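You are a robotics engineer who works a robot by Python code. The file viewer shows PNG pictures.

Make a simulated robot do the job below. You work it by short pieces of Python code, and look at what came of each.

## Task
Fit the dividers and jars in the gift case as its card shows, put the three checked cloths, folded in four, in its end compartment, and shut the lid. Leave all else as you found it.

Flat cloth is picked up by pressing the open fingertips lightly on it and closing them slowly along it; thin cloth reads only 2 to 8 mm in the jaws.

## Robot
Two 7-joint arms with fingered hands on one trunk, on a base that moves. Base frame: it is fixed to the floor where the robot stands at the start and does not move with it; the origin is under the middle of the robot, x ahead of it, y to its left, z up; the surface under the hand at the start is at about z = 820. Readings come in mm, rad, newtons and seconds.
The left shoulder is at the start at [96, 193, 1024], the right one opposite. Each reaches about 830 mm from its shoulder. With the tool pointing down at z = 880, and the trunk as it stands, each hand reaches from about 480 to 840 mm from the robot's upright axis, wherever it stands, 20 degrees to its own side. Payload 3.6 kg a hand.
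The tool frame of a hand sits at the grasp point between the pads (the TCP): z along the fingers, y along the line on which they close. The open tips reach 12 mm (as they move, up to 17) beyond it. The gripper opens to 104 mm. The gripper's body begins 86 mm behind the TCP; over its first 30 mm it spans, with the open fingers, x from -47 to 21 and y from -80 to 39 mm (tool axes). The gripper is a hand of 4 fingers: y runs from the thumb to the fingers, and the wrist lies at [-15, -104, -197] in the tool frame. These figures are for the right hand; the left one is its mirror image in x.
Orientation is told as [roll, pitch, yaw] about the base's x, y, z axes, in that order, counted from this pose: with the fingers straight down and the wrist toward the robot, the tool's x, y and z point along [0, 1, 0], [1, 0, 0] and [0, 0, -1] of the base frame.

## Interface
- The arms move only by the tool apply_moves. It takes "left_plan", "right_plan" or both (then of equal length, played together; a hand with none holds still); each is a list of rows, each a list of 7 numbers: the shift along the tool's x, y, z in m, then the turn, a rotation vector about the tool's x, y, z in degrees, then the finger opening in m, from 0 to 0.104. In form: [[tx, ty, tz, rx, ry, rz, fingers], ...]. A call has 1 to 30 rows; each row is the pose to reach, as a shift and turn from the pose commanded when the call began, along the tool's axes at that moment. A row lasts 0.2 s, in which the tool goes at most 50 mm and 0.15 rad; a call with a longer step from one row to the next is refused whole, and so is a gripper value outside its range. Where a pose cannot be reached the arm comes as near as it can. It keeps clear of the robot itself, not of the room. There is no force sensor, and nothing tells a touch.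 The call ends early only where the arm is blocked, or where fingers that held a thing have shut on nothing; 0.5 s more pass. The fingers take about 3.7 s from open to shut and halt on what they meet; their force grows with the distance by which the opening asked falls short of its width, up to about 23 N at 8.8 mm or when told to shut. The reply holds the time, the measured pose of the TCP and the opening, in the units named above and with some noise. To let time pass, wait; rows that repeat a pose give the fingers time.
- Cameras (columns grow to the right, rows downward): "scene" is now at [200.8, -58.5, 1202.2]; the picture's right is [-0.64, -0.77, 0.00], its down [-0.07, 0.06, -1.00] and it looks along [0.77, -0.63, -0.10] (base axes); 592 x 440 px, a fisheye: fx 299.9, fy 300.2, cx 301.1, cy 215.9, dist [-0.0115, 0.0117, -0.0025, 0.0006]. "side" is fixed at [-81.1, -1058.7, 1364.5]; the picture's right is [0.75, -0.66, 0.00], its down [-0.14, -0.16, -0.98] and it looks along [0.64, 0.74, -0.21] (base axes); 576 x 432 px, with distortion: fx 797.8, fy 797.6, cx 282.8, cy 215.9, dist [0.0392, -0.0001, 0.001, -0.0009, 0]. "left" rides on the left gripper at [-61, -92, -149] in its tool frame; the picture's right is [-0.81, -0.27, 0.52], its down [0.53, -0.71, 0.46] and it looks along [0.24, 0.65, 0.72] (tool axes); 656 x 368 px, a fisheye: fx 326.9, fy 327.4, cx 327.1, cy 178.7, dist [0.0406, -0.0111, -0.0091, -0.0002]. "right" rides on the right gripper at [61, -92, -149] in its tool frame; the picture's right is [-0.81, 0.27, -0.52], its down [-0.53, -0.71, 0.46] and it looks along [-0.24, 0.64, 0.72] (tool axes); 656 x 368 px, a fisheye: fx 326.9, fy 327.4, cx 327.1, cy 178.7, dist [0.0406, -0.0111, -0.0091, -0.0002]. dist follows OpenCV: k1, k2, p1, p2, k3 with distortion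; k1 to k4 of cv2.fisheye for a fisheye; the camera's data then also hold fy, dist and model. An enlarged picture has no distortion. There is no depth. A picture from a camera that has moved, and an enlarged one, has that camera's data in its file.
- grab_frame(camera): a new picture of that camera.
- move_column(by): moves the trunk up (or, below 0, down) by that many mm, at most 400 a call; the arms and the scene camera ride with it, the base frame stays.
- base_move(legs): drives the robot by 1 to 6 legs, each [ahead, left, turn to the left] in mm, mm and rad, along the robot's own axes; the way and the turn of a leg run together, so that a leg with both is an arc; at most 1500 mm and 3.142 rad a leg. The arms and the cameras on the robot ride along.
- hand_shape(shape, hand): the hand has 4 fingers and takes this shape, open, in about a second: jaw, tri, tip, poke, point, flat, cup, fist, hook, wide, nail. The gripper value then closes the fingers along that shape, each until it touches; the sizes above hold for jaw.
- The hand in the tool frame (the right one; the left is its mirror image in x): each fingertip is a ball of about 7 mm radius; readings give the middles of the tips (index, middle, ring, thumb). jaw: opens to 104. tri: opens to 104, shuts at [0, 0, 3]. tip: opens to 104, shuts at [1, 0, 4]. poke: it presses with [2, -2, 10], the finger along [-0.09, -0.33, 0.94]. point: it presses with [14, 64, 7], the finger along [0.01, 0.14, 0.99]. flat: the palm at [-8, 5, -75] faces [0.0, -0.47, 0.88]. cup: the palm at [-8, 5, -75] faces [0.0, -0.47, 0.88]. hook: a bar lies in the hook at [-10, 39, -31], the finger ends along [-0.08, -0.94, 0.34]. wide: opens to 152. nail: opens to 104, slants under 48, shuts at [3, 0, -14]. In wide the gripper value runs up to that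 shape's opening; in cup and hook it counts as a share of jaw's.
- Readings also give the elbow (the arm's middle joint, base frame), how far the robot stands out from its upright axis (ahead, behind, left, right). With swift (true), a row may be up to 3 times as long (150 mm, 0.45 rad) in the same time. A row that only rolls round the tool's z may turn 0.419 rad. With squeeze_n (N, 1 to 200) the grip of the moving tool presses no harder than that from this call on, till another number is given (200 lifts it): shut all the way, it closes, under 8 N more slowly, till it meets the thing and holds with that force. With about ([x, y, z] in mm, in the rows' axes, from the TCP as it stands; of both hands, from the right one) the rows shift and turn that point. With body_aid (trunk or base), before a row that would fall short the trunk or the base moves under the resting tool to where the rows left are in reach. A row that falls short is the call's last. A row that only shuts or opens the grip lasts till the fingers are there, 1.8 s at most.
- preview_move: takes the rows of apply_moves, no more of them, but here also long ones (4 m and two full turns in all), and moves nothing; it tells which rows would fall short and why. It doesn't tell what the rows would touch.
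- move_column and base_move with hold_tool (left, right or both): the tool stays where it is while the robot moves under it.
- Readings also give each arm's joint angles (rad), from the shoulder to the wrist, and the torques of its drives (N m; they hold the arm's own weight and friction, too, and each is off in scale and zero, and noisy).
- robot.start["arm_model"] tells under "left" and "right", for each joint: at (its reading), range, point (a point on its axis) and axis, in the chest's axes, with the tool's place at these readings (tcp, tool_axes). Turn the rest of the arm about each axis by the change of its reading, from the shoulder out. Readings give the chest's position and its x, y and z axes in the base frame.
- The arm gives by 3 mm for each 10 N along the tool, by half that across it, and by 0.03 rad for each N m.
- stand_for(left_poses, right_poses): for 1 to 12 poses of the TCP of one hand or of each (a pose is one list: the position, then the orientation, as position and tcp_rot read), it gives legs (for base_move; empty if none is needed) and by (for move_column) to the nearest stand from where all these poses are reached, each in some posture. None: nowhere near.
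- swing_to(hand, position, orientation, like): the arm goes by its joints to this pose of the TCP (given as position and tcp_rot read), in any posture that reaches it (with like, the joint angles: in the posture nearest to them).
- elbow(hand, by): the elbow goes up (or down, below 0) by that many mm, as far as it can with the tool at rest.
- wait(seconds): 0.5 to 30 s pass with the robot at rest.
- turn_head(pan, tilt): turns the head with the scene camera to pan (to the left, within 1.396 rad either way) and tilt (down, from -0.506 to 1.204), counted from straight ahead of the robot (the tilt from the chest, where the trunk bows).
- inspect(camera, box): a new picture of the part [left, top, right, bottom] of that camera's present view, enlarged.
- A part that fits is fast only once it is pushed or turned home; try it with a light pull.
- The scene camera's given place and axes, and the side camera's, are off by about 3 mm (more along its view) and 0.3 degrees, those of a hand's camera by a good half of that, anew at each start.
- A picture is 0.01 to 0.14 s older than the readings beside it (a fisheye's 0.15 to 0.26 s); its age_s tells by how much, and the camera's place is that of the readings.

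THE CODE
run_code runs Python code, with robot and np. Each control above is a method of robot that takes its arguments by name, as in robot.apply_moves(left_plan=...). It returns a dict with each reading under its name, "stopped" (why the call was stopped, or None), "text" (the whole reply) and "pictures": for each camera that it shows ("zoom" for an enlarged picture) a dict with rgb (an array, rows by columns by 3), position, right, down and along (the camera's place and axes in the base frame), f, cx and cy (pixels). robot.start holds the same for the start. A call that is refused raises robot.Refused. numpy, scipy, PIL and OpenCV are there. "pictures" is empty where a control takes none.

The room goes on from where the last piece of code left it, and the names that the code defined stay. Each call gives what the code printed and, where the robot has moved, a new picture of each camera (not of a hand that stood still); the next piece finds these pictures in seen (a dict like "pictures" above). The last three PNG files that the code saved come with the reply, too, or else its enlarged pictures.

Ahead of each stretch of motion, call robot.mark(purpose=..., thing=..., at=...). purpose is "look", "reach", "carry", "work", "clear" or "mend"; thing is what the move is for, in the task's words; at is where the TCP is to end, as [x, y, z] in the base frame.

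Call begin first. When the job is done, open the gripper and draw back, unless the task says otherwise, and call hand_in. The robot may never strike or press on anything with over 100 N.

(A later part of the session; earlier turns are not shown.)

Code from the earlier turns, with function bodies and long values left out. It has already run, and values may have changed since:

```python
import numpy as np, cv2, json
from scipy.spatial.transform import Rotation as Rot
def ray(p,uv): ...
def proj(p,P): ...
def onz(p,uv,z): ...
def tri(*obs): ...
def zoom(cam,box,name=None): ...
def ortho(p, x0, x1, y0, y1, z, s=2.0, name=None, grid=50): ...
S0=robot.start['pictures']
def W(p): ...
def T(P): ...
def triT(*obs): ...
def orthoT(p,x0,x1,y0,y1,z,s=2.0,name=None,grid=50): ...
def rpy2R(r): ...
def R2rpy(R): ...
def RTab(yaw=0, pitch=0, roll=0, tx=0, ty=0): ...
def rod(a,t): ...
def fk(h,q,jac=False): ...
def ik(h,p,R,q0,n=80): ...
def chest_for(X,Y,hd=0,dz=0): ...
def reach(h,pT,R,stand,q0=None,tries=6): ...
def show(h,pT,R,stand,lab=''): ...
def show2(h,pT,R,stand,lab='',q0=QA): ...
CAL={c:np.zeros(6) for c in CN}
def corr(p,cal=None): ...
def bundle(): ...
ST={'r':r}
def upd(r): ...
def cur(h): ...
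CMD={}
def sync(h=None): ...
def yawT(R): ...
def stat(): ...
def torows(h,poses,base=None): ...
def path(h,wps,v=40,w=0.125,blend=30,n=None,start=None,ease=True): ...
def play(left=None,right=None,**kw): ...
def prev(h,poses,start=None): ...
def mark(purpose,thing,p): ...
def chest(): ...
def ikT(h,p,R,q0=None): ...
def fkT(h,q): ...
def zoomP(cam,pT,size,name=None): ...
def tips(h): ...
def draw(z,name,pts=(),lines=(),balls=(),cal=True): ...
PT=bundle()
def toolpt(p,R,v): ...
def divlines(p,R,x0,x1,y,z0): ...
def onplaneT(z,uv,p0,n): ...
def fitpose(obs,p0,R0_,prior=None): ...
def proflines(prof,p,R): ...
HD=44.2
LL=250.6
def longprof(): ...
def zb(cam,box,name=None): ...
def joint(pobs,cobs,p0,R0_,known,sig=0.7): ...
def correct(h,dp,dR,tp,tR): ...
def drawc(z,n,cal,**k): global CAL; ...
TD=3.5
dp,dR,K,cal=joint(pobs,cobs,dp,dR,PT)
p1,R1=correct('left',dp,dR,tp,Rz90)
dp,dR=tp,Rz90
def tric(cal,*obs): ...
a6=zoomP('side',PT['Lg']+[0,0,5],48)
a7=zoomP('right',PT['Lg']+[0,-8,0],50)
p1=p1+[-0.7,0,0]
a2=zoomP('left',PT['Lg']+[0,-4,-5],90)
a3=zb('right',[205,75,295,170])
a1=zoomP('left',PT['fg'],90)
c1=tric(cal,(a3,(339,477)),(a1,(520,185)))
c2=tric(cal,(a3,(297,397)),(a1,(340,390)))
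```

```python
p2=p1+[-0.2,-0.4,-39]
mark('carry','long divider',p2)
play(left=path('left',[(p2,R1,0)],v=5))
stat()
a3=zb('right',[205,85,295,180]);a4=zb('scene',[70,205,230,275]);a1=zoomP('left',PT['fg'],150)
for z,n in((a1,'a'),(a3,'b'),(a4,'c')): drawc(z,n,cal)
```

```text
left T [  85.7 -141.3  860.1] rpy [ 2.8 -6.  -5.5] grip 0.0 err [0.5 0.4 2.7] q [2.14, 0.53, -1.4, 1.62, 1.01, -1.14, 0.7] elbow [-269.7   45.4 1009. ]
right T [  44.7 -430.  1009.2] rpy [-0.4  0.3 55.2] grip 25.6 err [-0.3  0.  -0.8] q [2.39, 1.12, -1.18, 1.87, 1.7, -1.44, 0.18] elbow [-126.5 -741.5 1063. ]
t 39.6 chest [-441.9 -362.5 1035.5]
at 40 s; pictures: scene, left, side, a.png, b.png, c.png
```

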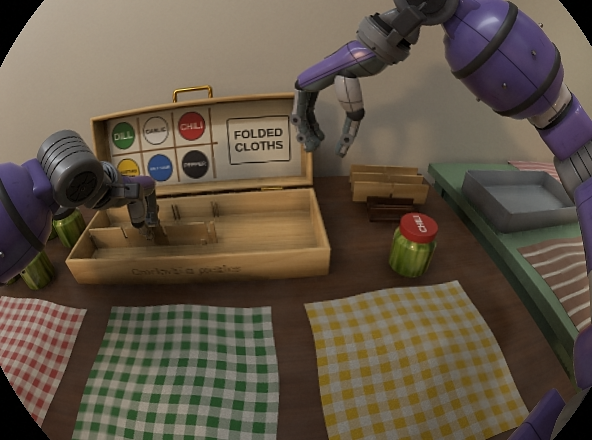

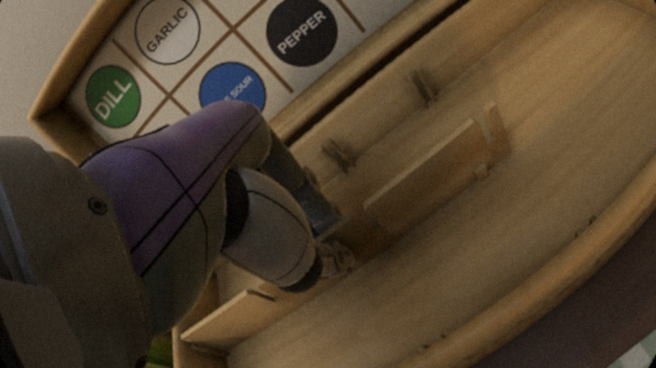

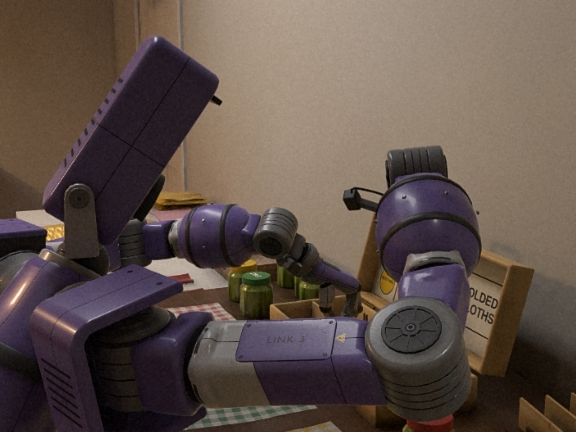

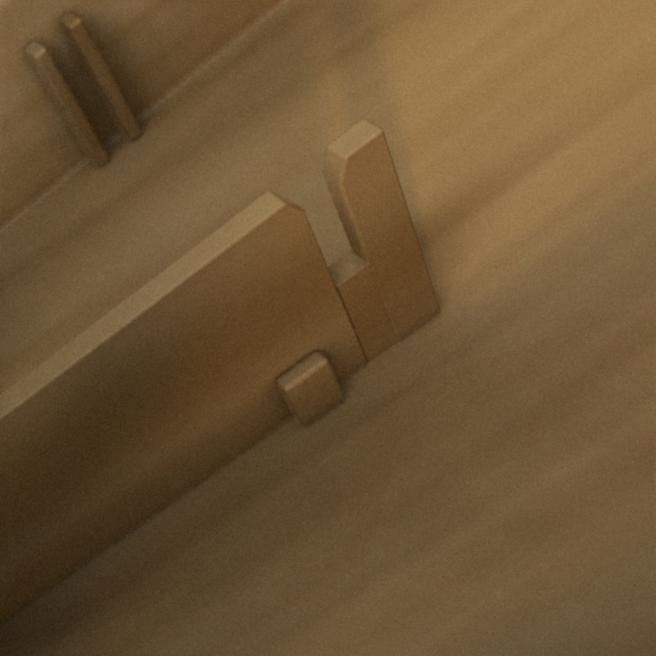

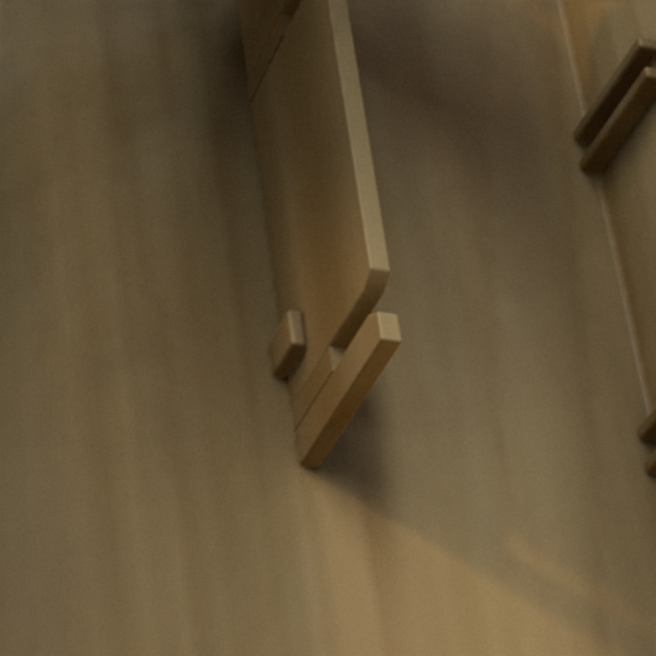

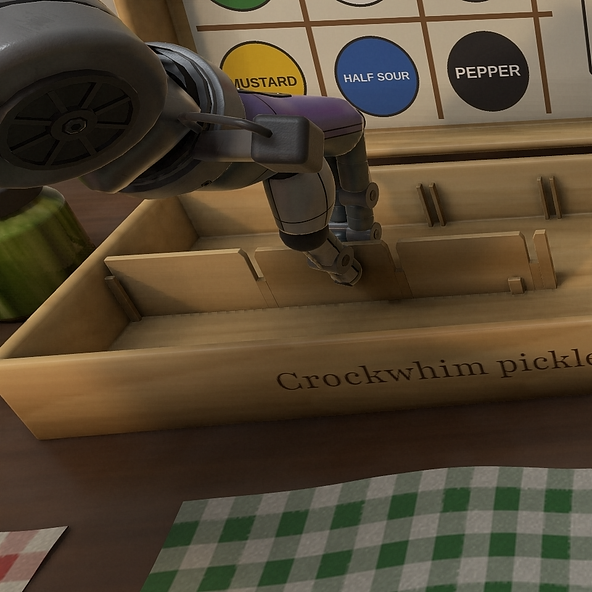

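```python
mark('clear','long divider',[30,30,1005])
pL,RLc,_=CMD['left']
play(left=[(pL+[0,0,2],RLc,24)])
SY=-9.1;SD=np.array([np.sin(np.radians(SY)),-np.cos(np.radians(SY)),0]);SN=np.array([-SD[1],SD[0],0])
def shortgrasp(k):
    p=PT['s%dL'%k]+SD*100.5+SN*(1.75+1.8);p[2]=861.5;return p
RG=RTab(SY+5.5,tx=-5)
G1=shortgrasp(1);print(G1)
pl=path('left',[(pL+[0,0,45],RLc,24,20),([30,30,1005],RTab(-55),60)])
pr=path('right',[(G1+[-10,15,75],RG,22),(G1+[0,0,28],RG,22,25),(G1,RG,22,12)])
mark('reach','first short divider',G1)
play(left=pl,right=pr)
r=play(right=[(G1,RG,0)],squeeze_n=16)
stat();print(r['right_fingertips'])
```

```text
[ 169.2 -618.1  861.5]
left T [  30.2   29.6 1005.9] rpy [  0.2   0.1 -55. ] grip 58.0 err [ 0.2 -0.4  0.9] q [2.39, 0.49, -1.11, 0.65, 1.81, -1.71, -1.01] elbow [-268.3   35.3 1088. ]
right T [ 169.  -618.6  861.3] rpy [-0.2 -5.  -3.5] grip 0.0 err [-0.2 -0.6 -0.2] q [2.08, 1.4, -1.34, 1.8, 1.02, -1.17, 0.88] elbow [-184.5 -796.8 1020. ]
t 45.5 chest [-441.9 -362.6 1036.5]
[[4.5, 6.8, 4.1], [-11.2, 4.9, 4.5], [-26.4, 4.6, 1.2], [0.6, -7.5, 2.3]]
at 46 s; pictures: scene, right, left, side
```

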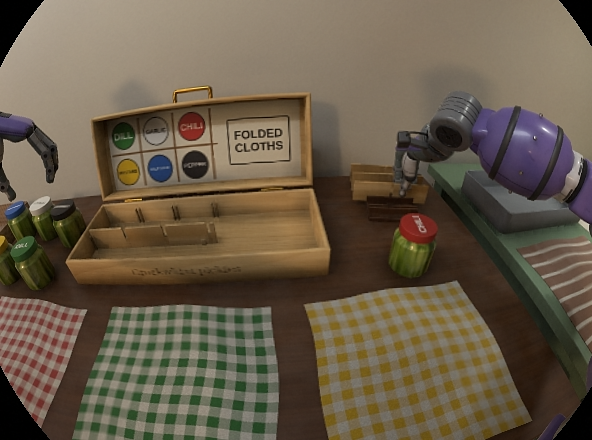

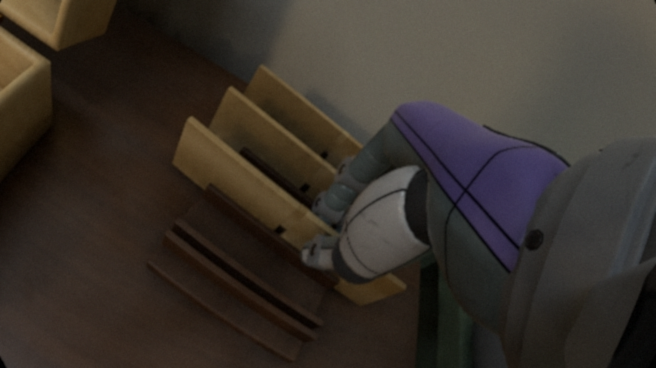

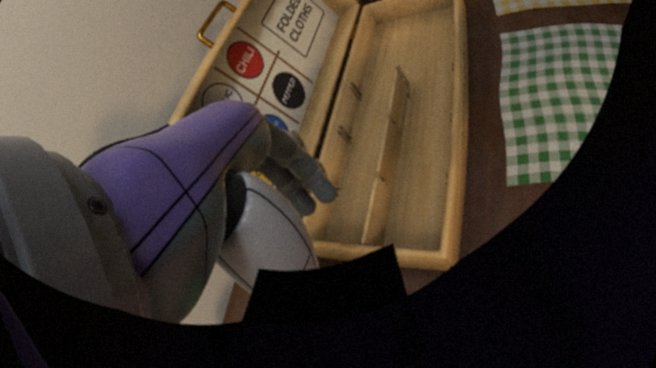

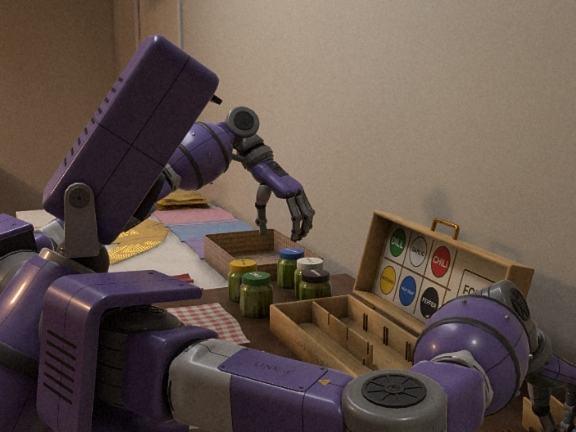

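```python
def campose(h,p,R):
    s=1 if h=='right' else -1
    q=dict(S0[h]);q['position']=W(p)+R@np.array([61*s,-92,-149.])
    q['right']=R@np.array([-.81,.27*s,-.52*s]);q['down']=R@np.array([-.53*s,-.71,.46]);q['along']=R@np.array([-.24*s,.645,.72]);return q
LV=np.array([10,35,965.]);RLV=RTab(-28)
print(ikT('left',LV,RLV))
print(proj(campose('left',LV,RLV),np.array([W([x,y,860]) for y in(-86.7,-166,-246) for x in(9,164)])))
SL=156.6
def shortprof():
    c=SL/2
    return [(0,0),(SL,0),(SL,-HD),(c+4.4,-HD),(c+2.5,-HD+3.5),(c+2.5,-22),(c-2.5,-22),(c-2.5,-HD+3.5),(c-4.4,-HD),(0,-HD),(0,0)]
RP=RTab(95.5,tx=-5)
def carry_short(Y,G):
    H=np.array([108.8,Y+1.8,908.5])
    return H,path('right',[(G+[0,0,30],RG,0,14),(G+[-8,5,70],RG,0,30),([105,-490,950],RTab(40,tx=-5),0),([106,min(Y-60,-250),935],RTab(90,tx=-5),0),(H+[0,-12,10],RP,0,35),(H,RP,0,15)])
H1,pr=carry_short(-86.7,G1)
q=None
for p,R,g in pr[::4]+pr[-1:]:
    q,e,el=ikT('right',p,R,q);print(p,'%.1f'%e,q.round(2).tolist(),el)
print(len(pr))
prev('right',pr[:29]+[(H1-[0,0,48],RP,0)])
```

```text
(array([ 2.2,  0.8, -1.1,  1.3,  1.7, -1.4, -0.3]), np.float64(0.007591219442967413), array([-339.3,   97.8, 1043.7]))
[[476.2 163.4]
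 [356.7 116.4]
 [513.   97.7]
 [393.4  67.5]
 [539.3  44.8]
 [425.   25.7]]
[ 169.2 -618.1  866.4] 0.0 [2.09, 1.4, -1.34, 1.8, 1.03, -1.18, 0.88] [-184.  -796.4 1021. ]
[ 155.  -599.5  933.5] 0.1 [2.21, 1.37, -1.25, 1.82, 1.15, -1.33, 0.76] [-178.8 -792.5 1033.1]
[ 119.  -520.7  945.4] 0.0 [2.22, 1.34, -1.22, 1.88, 1.41, -1.22, 0.39] [-171.  -786.7 1035.1]
[ 105.3 -407.9  944.9] 0.0 [2.21, 1.09, -1.22, 1.75, 1.63, -1.18, 0.02] [-116.1 -732.2 1034.4]
[ 105.9 -273.7  936.5] 0.1 [2.2, 0.67, -1.23, 1.36, 1.81, -1.24, -0.47] [ -58.  -612.9 1032.5]
[ 108.  -138.2  922.9] 0.0 [2.24, 0.19, -1.24, 0.81, 1.83, -1.26, -0.72] [ -58.2 -466.1 1042.7]
[108.8 -84.9 908.5] 0.8 [2.3, -0.16, -1.22, 0.19, 1.87, -1.31, -1.01] [-104.2 -365.2 1061.5]
24
every row is in reach
right fingertips at the last pose, as now bent (base frame): [[940.0, -40.0, 855.0], [955.0, -46.0, 855.0], [970.0, -52.0, 857.0], [940.0, -55.0, 855.0]]
at 46 s; pictures: scene, side
```

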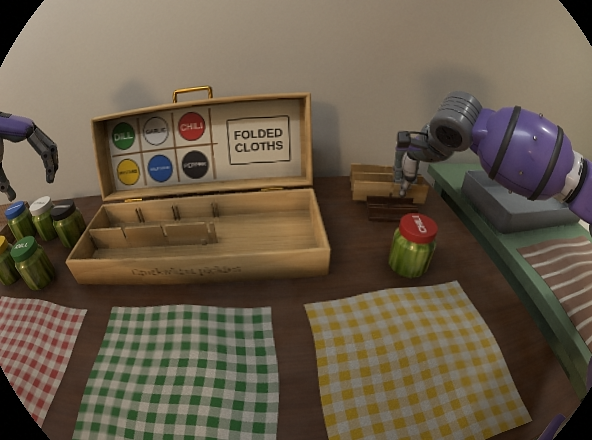

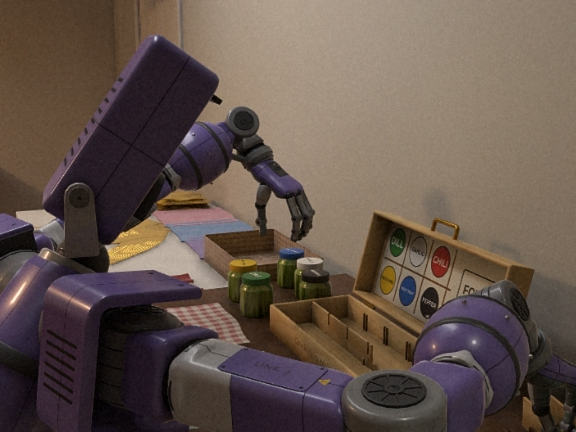

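```python
def carry_short(Y,G):
    H=np.array([108.8,Y+1.8,908.5])
    return H,path('right',[(G+[0,0,30],RG,0,14),(G+[-8,5,70],RG,0,30),([105,-490,950],RTab(40,tx=-5),0),([106,Y-50,930],RTab(92,tx=-5),0),(H,RP,0,25)])
H1,pr=carry_short(-246.3,G1)
LV=np.array([10,-25,965.])
pl=path('left',[(LV,RLV,58)],v=15,w=0.06)
mark('carry','first short divider',H1)
r=play(left=pl,right=pr)
stat();print(r['right_fingertips'])
```

```text
left T [ 10.2 -25.4 965.5] rpy [  0.   -0.1 -27.9] grip 57.8 err [ 0.2 -0.4  0.5] q [2.26, 0.79, -1.19, 1.46, 1.65, -1.35, -0.15] elbow [-334.6   94.7 1046. ]
right T [ 108.9 -245.1  906.6] rpy [-0.2 -4.9 95.3] grip 0.0 err [ 0.1 -0.6 -1.9] q [2.18, 0.55, -1.26, 1.18, 1.9, -1.27, -0.72] elbow [ -51.2 -575.3 1024. ]
t 50.2 chest [-442.  -362.7 1036.4]
[[7.0, 8.2, 3.6], [-11.2, 4.9, 4.5], [-28.8, 3.0, 0.0], [0.6, -7.5, 2.3]]
at 50 s; pictures: scene, right, left, side
```

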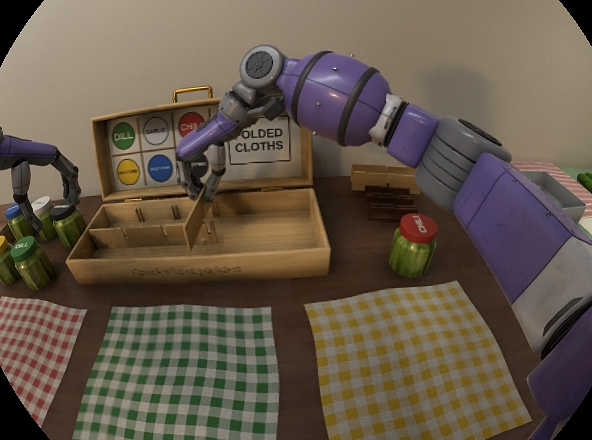

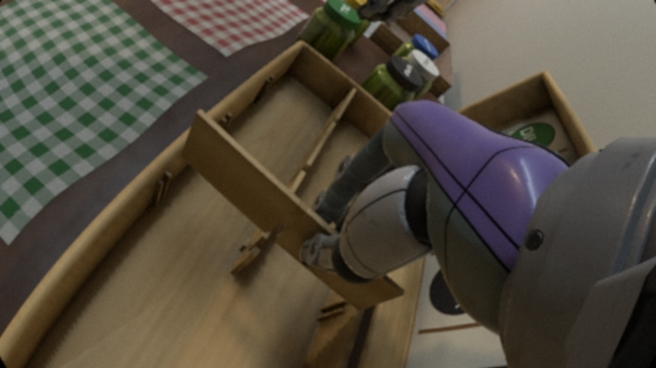

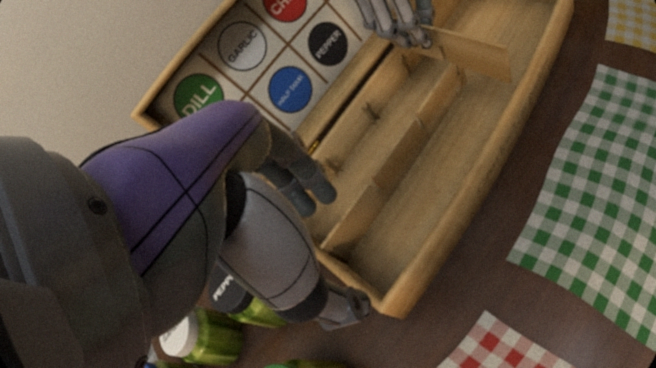

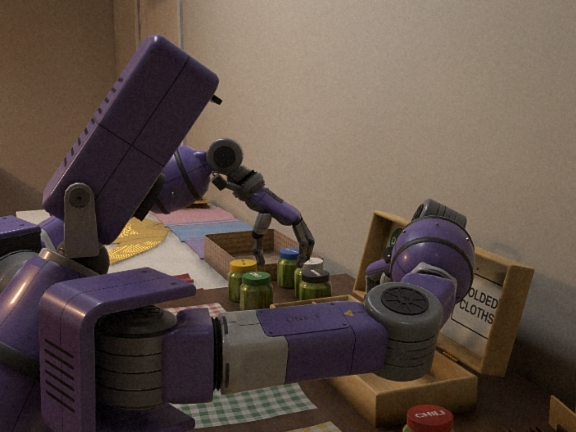

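```python
b1=zb('right',[140,100,250,210]);b2=zb('right',[300,250,418,368]);b3=zb('scene',[172,185,242,255]);b4=zb('left',[385,5,525,110]);b5=zb('right',[215,195,315,295])
for z,n in((b1,'a'),(b2,'b'),(b3,'c')): draw(z,n)
```

```text
at 50 s; pictures: a.png, b.png, c.png
```

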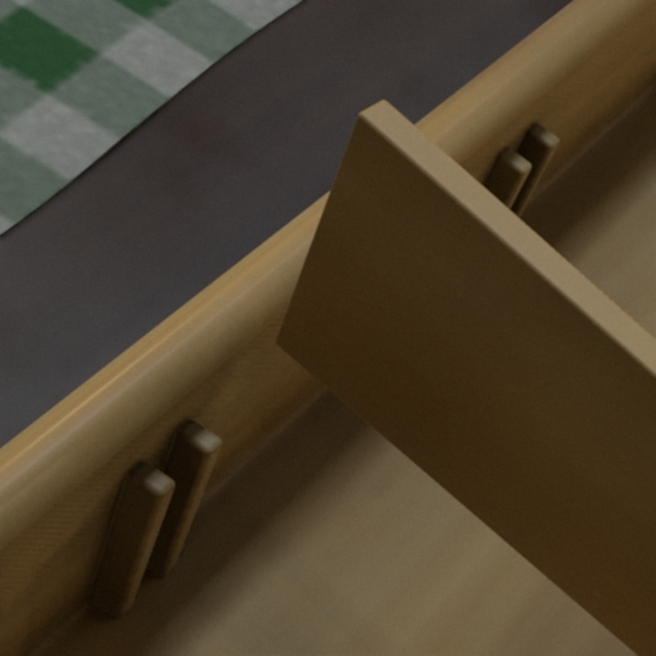

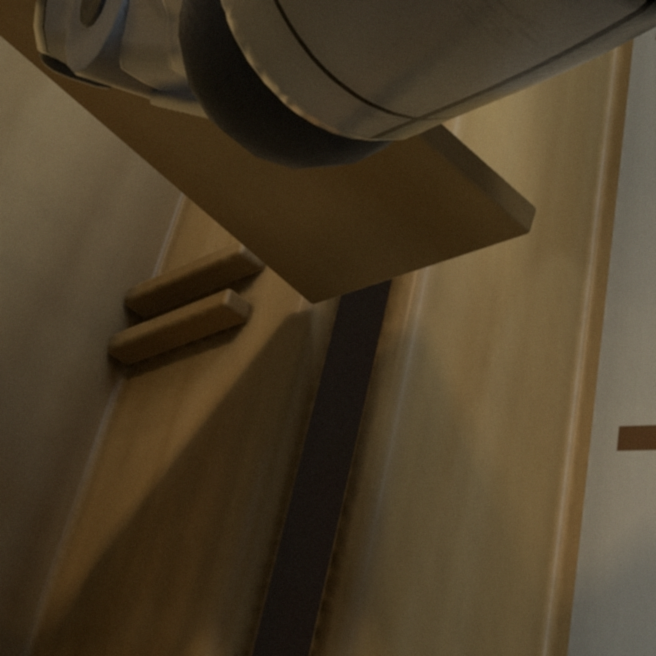

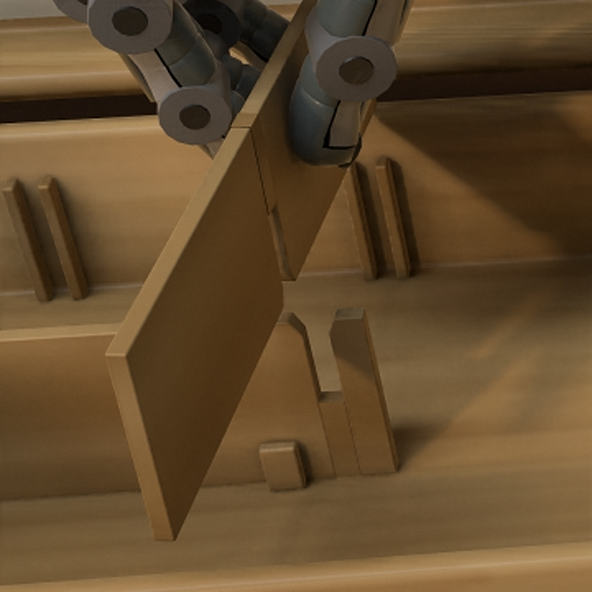

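```python
for z,n in((b4,'a'),(b5,'b')): draw(z,n)
```

```text
at 50 s; pictures: a.png, b.png
```

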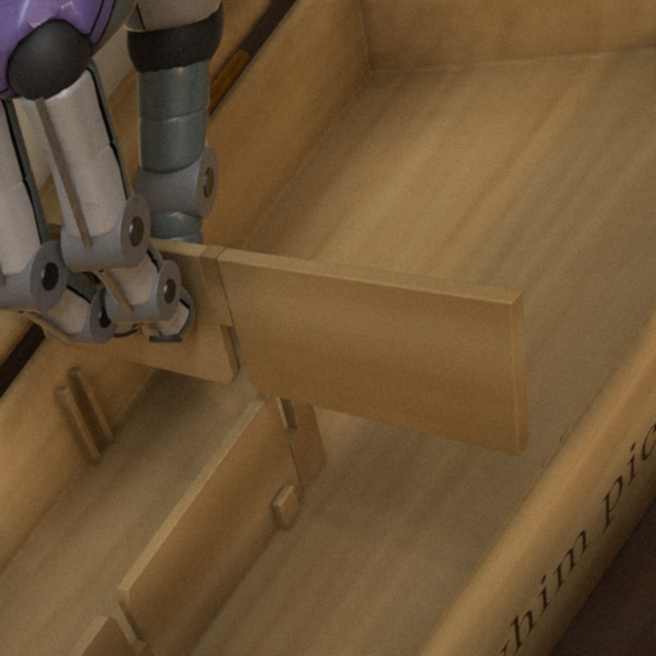

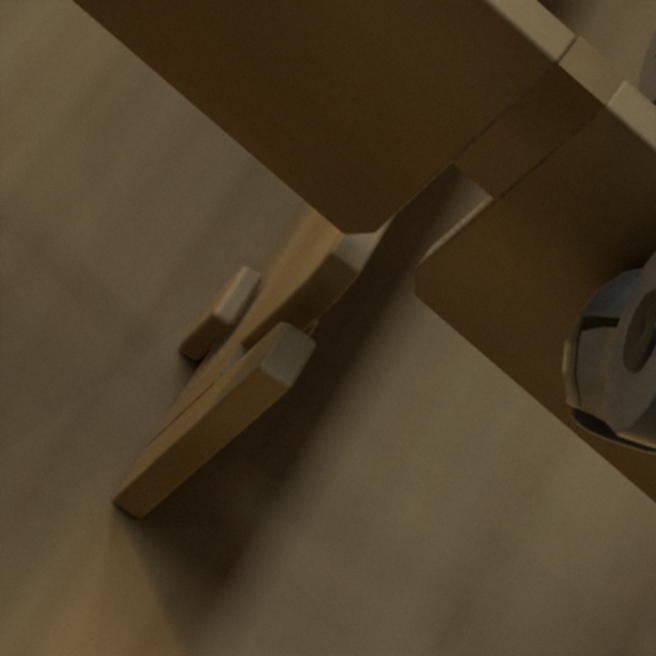

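```python
PT['f3']=np.array([9.3,-246.3,858.3]);PT['f2']=np.array([9.3,-166.2,858.3]);PT['f1']=np.array([9.3,-86.3,858.3]);PT['tab']=np.array([82,-233.6,836.]);PT['stub']=np.array([84.8,-256.8,868.6])
t=TD/2
pobs=[(b1,(0,-t,0),(360,113)),(b1,(0,t,0),(384,99)),(b1,(0,-t,-HD),(276,343)),
 (b2,(SL,-t,0),(530,232)),(b2,(SL,t,0),(535,211)),(b2,(SL,-t,-HD),(314,303)),
 (b3,(0,t,0),(106,355)),(b3,(0,-t,0),(127,355)),(b3,(0,t,-HD),(155,541)),(b3,(0,-t,-HD),(175,540)),
 (b4,(0,t,0),(511,303)),(b4,(0,-t,0),(521,290)),(b4,(0,t,-HD),(518,455)),(b5,(SL/2-2.5,-t,0),(558,61)),(b5,(SL/2+2.5,-t,0),(607,104))]
cobs=[(b1,'f3',(176,458.5)),(b1,'f2',(529,149.5)),(b2,'g3',(245,283.5)),(b3,'g3',(366,165)),(b3,'g2',(28.5,182.5)),(b3,'stub',(365,317)),(b3,'tab',(277,446)),
 (b4,'g2',(67.5,380.5)),(b4,'tab',(283,494)),(b5,'stub',(261,368)),(b5,'tab',(237,293))]
CAL['left']=cal['left'].copy();CAL['scene']=cal['scene'].copy()
dp,dR,K,cal=joint(pobs,cobs,np.array([8,-246,917.]),np.eye(3),PT)
for s in(0,SL/2,SL): print(s,dp+dR@np.array([s,0,-HD]))
```

```text
resid [  0.5   0.4   1.3   0.7   2.5   1.9   1.1   0.5   1.2   0.9   0.8   1.2   0.7   3.9   5.1   0.5   0.8   0.3   1.1   2.4   3.4   1.4 220.6   2.    0.7   0.7]
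left [-0.66, 1.02, -1.31, -0.4, -0.17, -0.15]
right [0.5, 0.66, 1.4, -0.22, -0.03, -0.02]
scene [-0.1, 0.21, 0.48, 0.02, 0.0, 0.01]
{'f2': [10.0, -165.9, 858.4], 'f3': [9.7, -245.9, 858.4], 'g2': [162.7, -166.8, 858.9], 'g3': [163.4, -246.6, 857.9], 'stub': [84.4, -257.6, 868.5], 'tab': [82.0, -233.4, 835.9]}
pos [  10.9 -233.   916.7] rpy [2.06, -0.12, -6.88]
0 [  11.2 -231.4  872.5]
78.3 [  88.9 -240.8  872.7]
156.6 [ 166.7 -250.2  872.9]
at 50 s; pictures: none, as the robot has not moved
```

```python
cobs[7]=(b4,'g3',(67.5,380.5))
dp,dR,K,cal=joint(pobs,cobs,dp,dR,PT)
def short_target(K,f,g,zb_):
    d=K[g]-K[f];yaw=np.arctan2(d[1],d[0]);R=Rot.from_euler('z',yaw).as_matrix();c=(K[f]+K[g])/2
    p=c-R@np.array([SL/2,0,0]);p[2]=zb_+HD;return p,R
tp,tR=short_target(K,'f3','g3',871.0)
p1,R1=correct('right',dp,dR,tp,tR);print(tp,p1,yawT(R1))
play(right=path('right',[(p1,R1,0)],v=5,w=0.045))
stat();print(ST['r']['right_fingertips'])
dp,dR=tp,tR
b1=zoomP('right',PT['f3']+[0,0,12],80);b2=zoomP('right',PT['g3']+[0,0,12],90);b3=zb('scene',[177,188,247,258])
for z,n in((b1,'a'),(b2,'b'),(b3,'c')): drawc(z,n,cal,pts=[K['f3'],K['g3']],lines=proflines(shortprof(),dp,dR)[:1])
```

```text
resid [0.5 0.2 1.2 0.7 2.5 2.  1.3 0.4 1.4 0.8 0.8 0.7 1.2 3.6 5.3 0.3 0.6 0.4 0.7 0.6 3.2 0.6 0.8 0.7 0.8 0.5]
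left [-0.28, 0.47, 0.34, -0.13, -0.09, 0.12]
right [0.35, 0.33, 0.85, -0.23, -0.02, -0.09]
scene [0.33, 0.09, 0.61, 0.04, -0.05, -0.06]
{'f2': [9.6, -165.9, 858.5], 'f3': [9.4, -246.0, 858.5], 'g2': [163.6, -165.9, 858.4], 'g3': [163.5, -246.5, 857.9], 'stub': [84.2, -257.7, 868.6], 'tab': [81.7, -233.8, 836.4]}
pos [  10.5 -233.3  917.1] rpy [2.05, -0.2, -6.86]
[   8.2 -246.   915.2] [ 107.  -246.   906.3] [  0.6  -3.  102.1]
left T [ 10.2 -25.  965.4] rpy [  0.   -0.1 -27.9] grip 57.8 err [ 0.2 -0.   0.4] q [2.26, 0.79, -1.19, 1.46, 1.65, -1.35, -0.15] elbow [-334.6   94.7 1046. ]
right T [ 107.1 -245.9  904.5] rpy [  0.4  -2.6 102.1] grip 0.0 err [ 0.1  0.1 -1.8] q [2.19, 0.48, -1.25, 1.06, 1.93, -1.38, -0.86] elbow [ -49.  -554.4 1027. ]
t 51.3 chest [-441.9 -362.4 1036.4]
[[7.0, 8.2, 3.6], [-11.2, 4.9, 4.5], [-28.8, 3.0, 0.0], [0.6, -7.5, 2.3]]
at 51 s; pictures: scene, right, side, a.png, b.png, c.png
```

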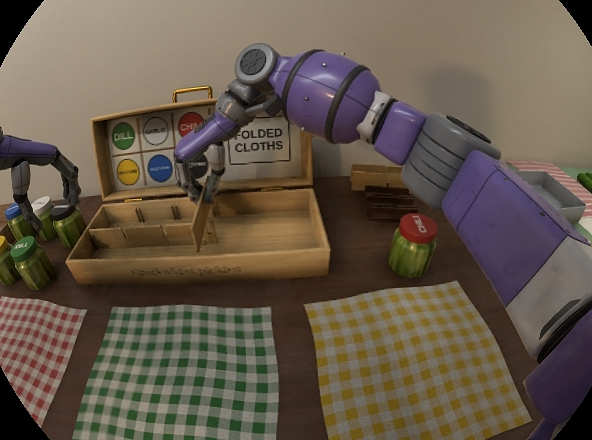

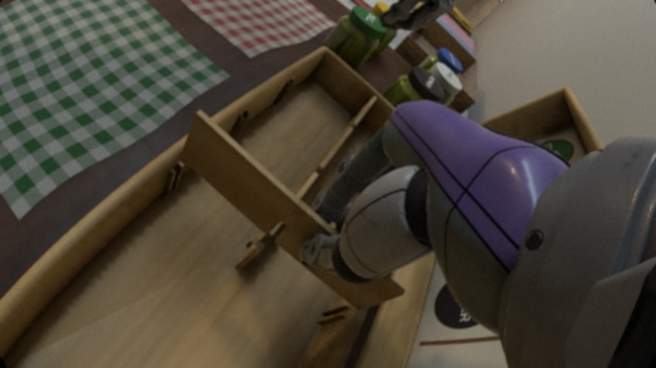

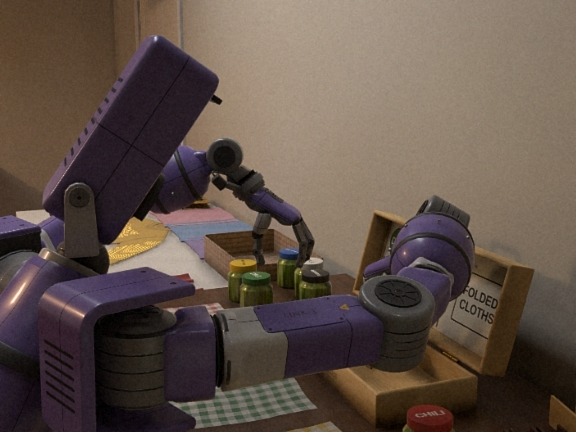

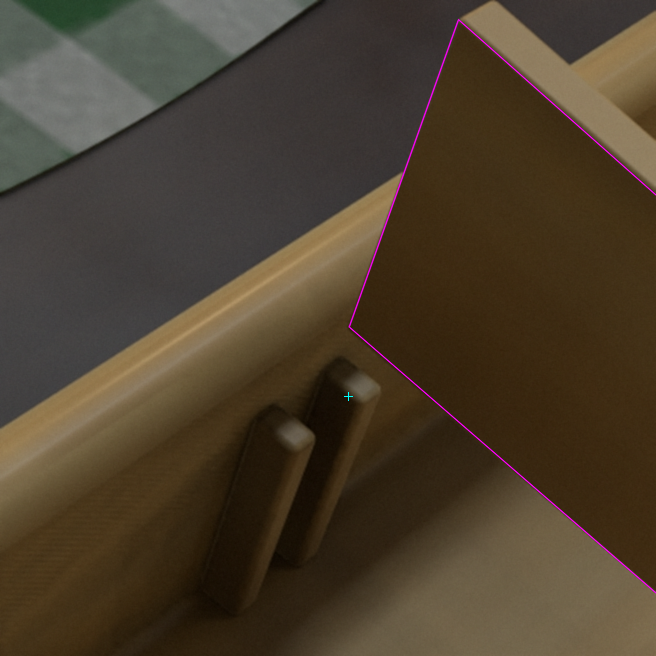

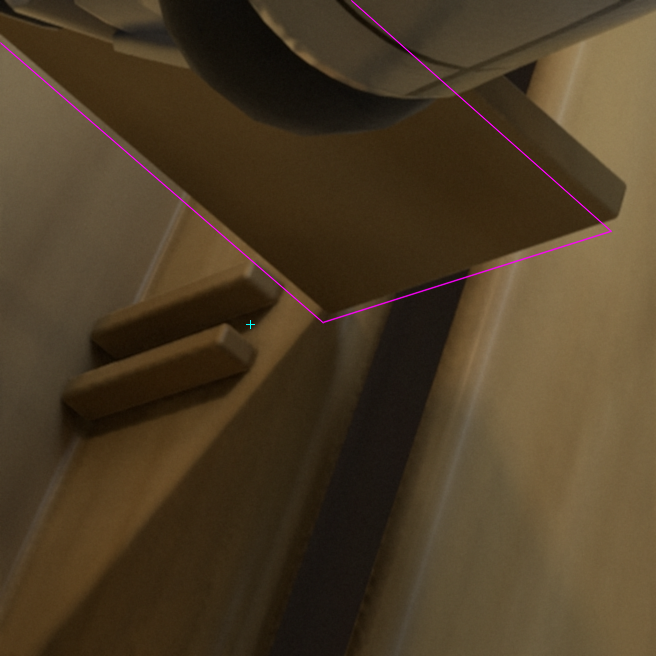

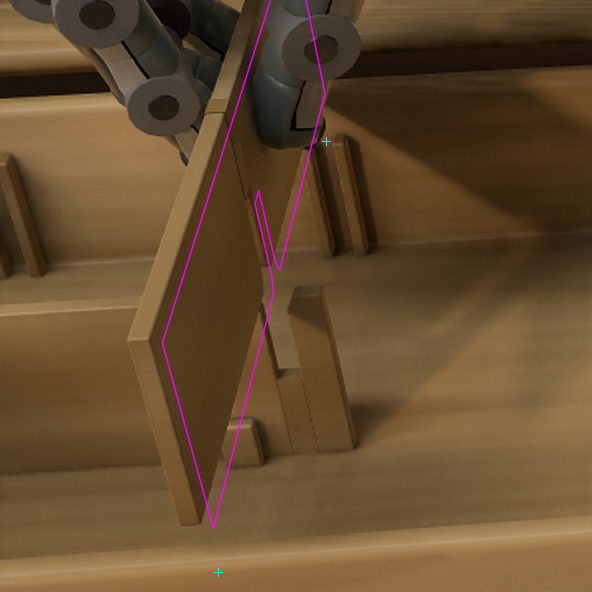

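```python
rr=robot.grab_frame(camera='right');print(rr.get('time_s'),rr['pictures']['right']['age_s'],rr['text'][:200])
b1=zoomP('right',PT['f3']+[0,0,12],80);b2=zoomP('right',PT['g3']+[0,0,12],90);b3=zb('scene',[177,188,247,258])
for z,n in((b1,'a'),(b2,'b'),(b3,'c')): drawc(z,n,cal,pts=[K['f3'],K['g3']],lines=proflines(shortprof(),dp,dR)[:1])
```

```text
None 0.227 taken
at 51 s; pictures: a.png, b.png, c.png
```

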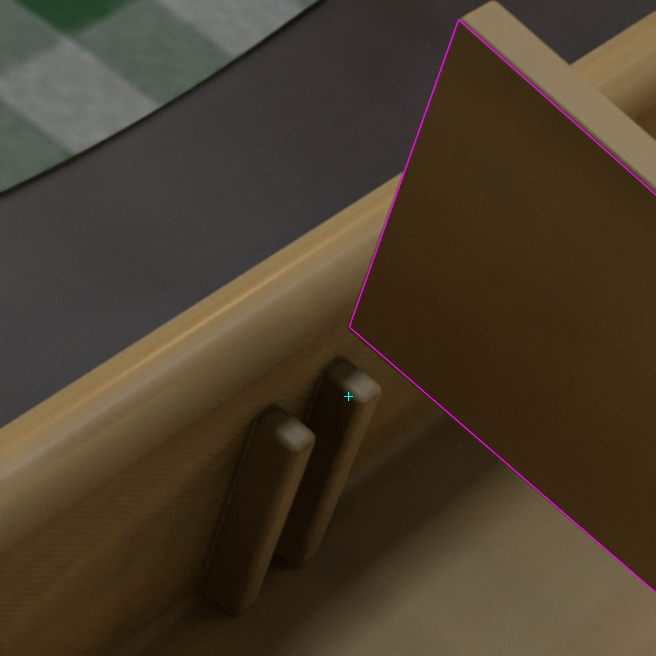

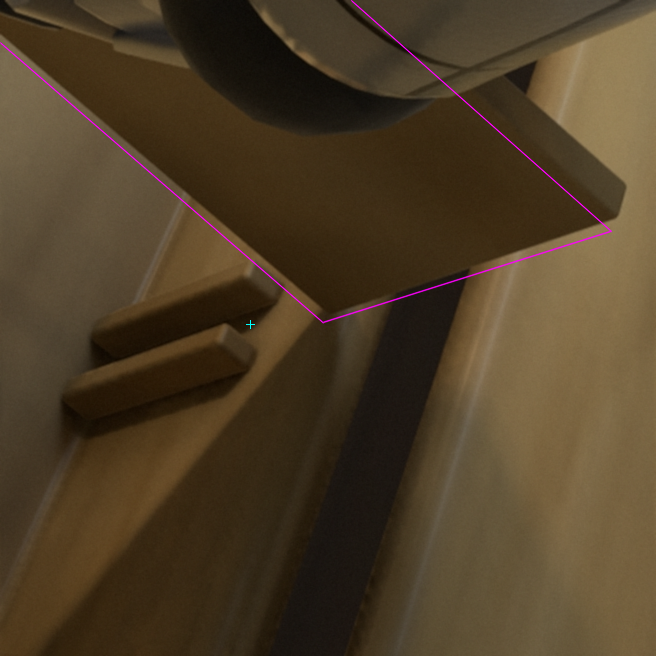

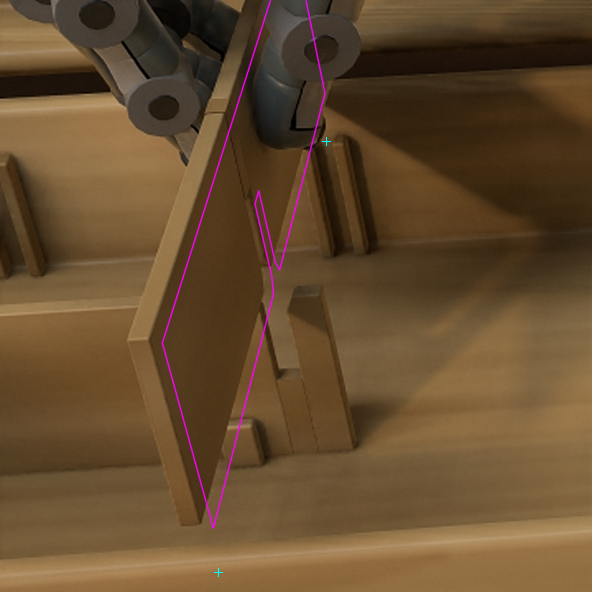

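```python
upd(robot.wait(seconds=0.5));stat()
b1=zoomP('right',PT['f3']+[0,0,12],80);b2=zoomP('right',PT['g3']+[0,0,12],90);b3=zb('scene',[177,188,247,258])
for z,n in((b1,'a'),(b2,'b'),(b3,'c')): drawc(z,n,cal,pts=[K['f3'],K['g3']],lines=proflines(shortprof(),dp,dR)[:1])
```

```text
left T [ 10.2 -25.2 965.5] rpy [  0.   -0.1 -27.9] grip 57.8 err [ 0.2 -0.2  0.5] q [2.26, 0.79, -1.19, 1.46, 1.65, -1.35, -0.15] elbow [-334.6   94.7 1046. ]
right T [ 107.3 -246.1  904.6] rpy [  0.4  -2.6 102. ] grip 0.0 err [ 0.2 -0.  -1.7] q [2.19, 0.48, -1.25, 1.06, 1.93, -1.38, -0.86] elbow [ -49.  -554.4 1027. ]
t 51.8 chest [-441.9 -362.5 1036.4]
at 52 s; pictures: scene, side, a.png, b.png, c.png
```

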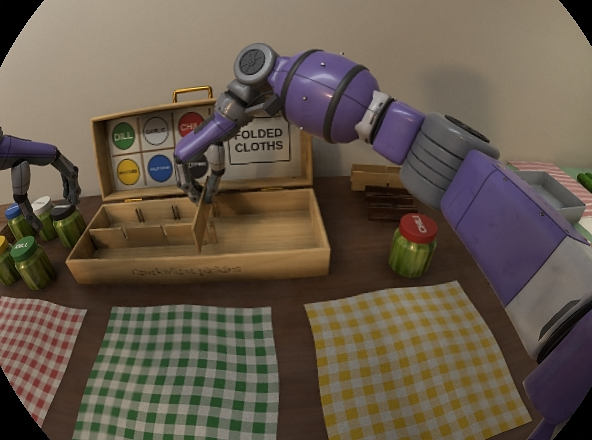

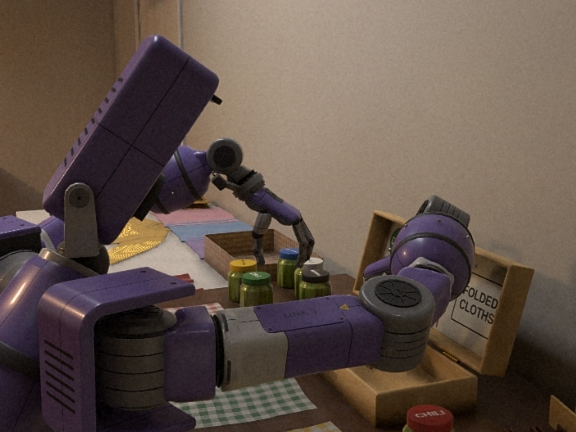

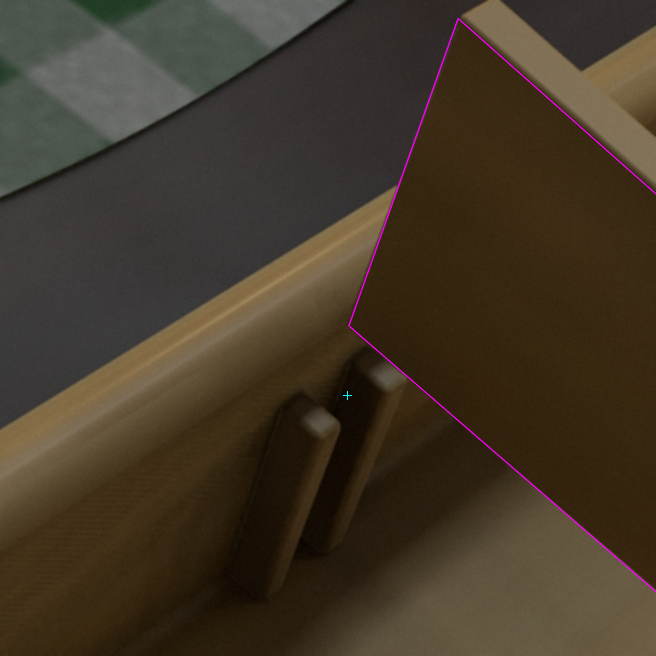

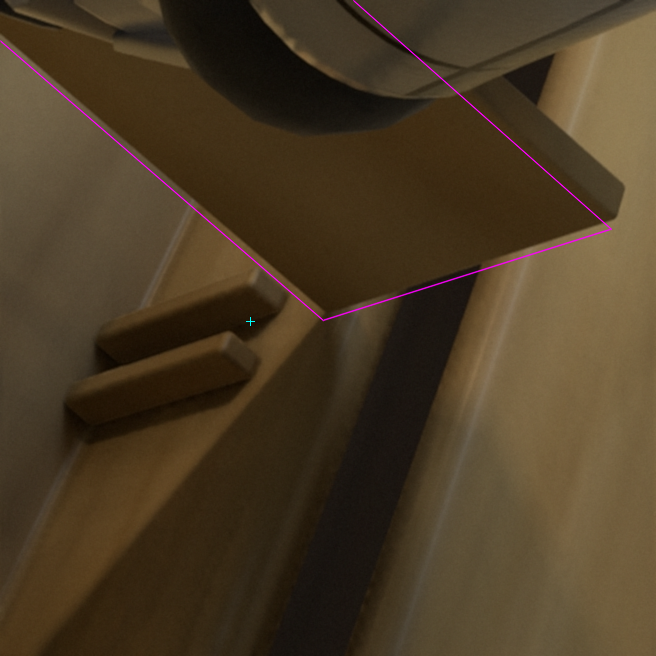

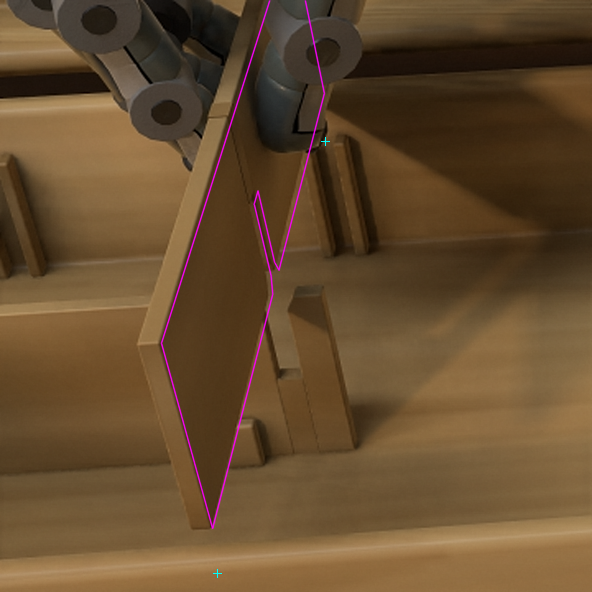

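```python
def yawed(R,deg): return Rot.from_euler('z',deg,degrees=True).as_matrix()@R
def settle(): upd(robot.wait(seconds=0.5))
p1=p1+[0,-0.55,0];R1=yawed(R1,-0.2)
mark('carry','first short divider',p1-[0,0,47])
play(right=[(p1+[0,0,dz],R1,0) for dz in(0,-2,-5,-8,-11,-14,-17,-20)])
stat()
b1=zoomP('right',PT['f3']+[0,0,5],90);b2=zoomP('right',PT['g3']+[0,0,5],100);b3=zb('scene',[177,195,247,265])
for z,n in((b1,'a'),(b2,'b'),(b3,'c')): drawc(z,n,cal)
```

```text
left T [ 10.4 -25.3 965.4] rpy [  0.   -0.1 -27.9] grip 57.8 err [ 0.4 -0.3  0.4] q [2.26, 0.79, -1.19, 1.46, 1.65, -1.35, -0.15] elbow [-334.6   94.7 1046. ]
right T [ 107.6 -247.1  884.7] rpy [  0.5  -2.6 101.9] grip 0.0 err [ 0.6 -0.5 -1.6] q [2.15, 0.49, -1.25, 1.08, 1.91, -1.35, -0.87] elbow [ -49.9 -557.9 1016. ]
t 53.7 chest [-441.7 -362.6 1036.4]
at 54 s; pictures: scene, right, side, a.png, b.png, c.png
```

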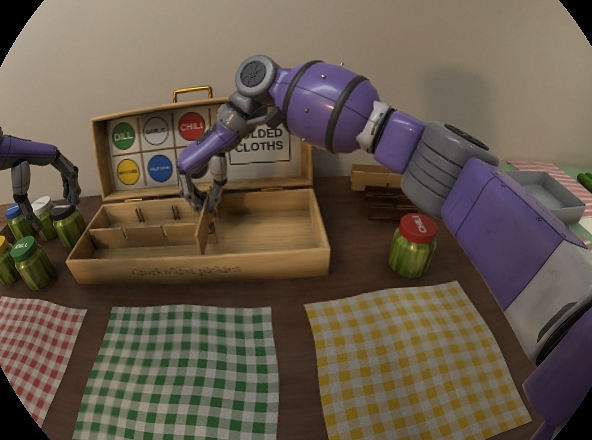

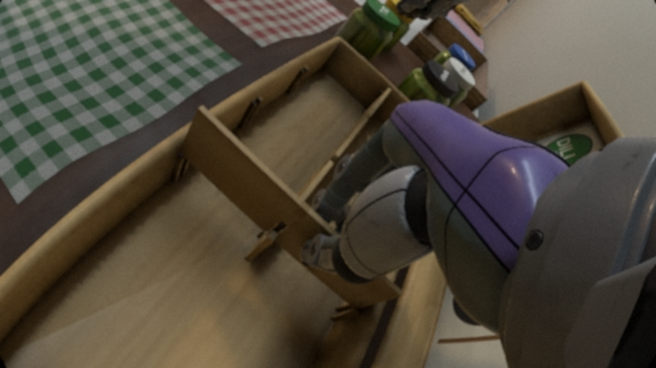

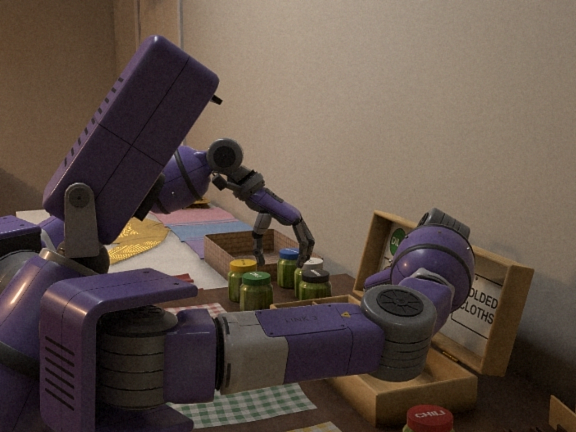

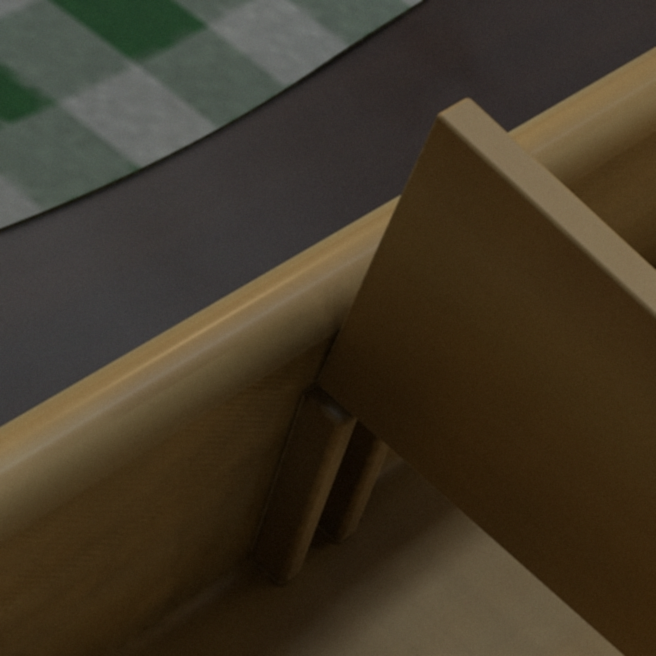

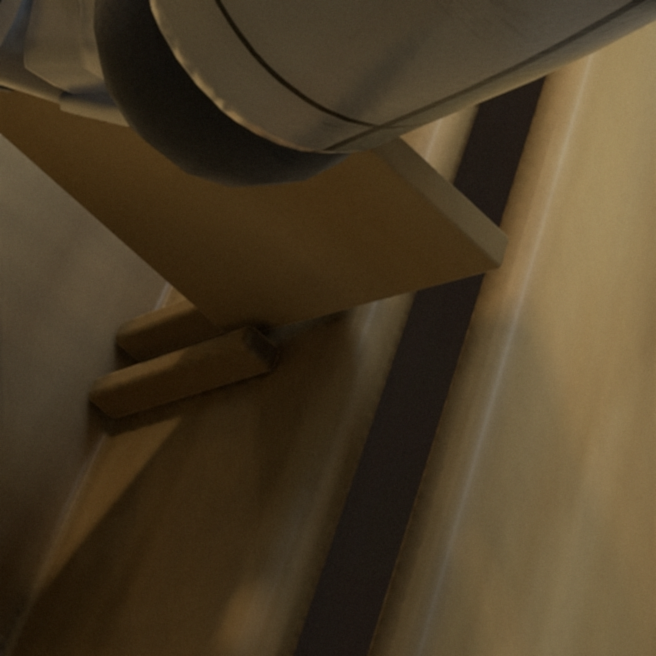

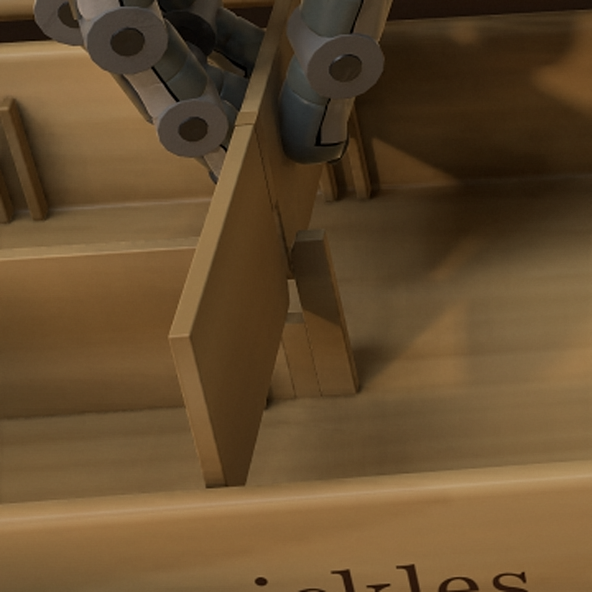

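```python
settle();stat()
b1=zoomP('right',PT['f3']+[0,0,5],56);b2=zoomP('right',PT['g3']+[0,0,5],100);b4=zoomP('left',PT['f3']+[25,0,15],80)
for z,n in((b1,'a'),(b2,'b'),(b4,'c')): drawc(z,n,cal)
```

```text
left T [ 10.3 -25.2 965.4] rpy [  0.   -0.1 -27.9] grip 57.8 err [ 0.3 -0.2  0.4] q [2.26, 0.79, -1.19, 1.46, 1.65, -1.35, -0.15] elbow [-334.6   94.7 1046. ]
right T [ 107.7 -247.2  884.7] rpy [  0.5  -2.6 101.9] grip 0.0 err [ 0.6 -0.6 -1.6] q [2.15, 0.49, -1.25, 1.08, 1.91, -1.35, -0.87] elbow [ -49.9 -557.9 1016. ]
t 54.2 chest [-441.8 -362.6 1036.4]
at 54 s; pictures: scene, side, a.png, b.png, c.png
```

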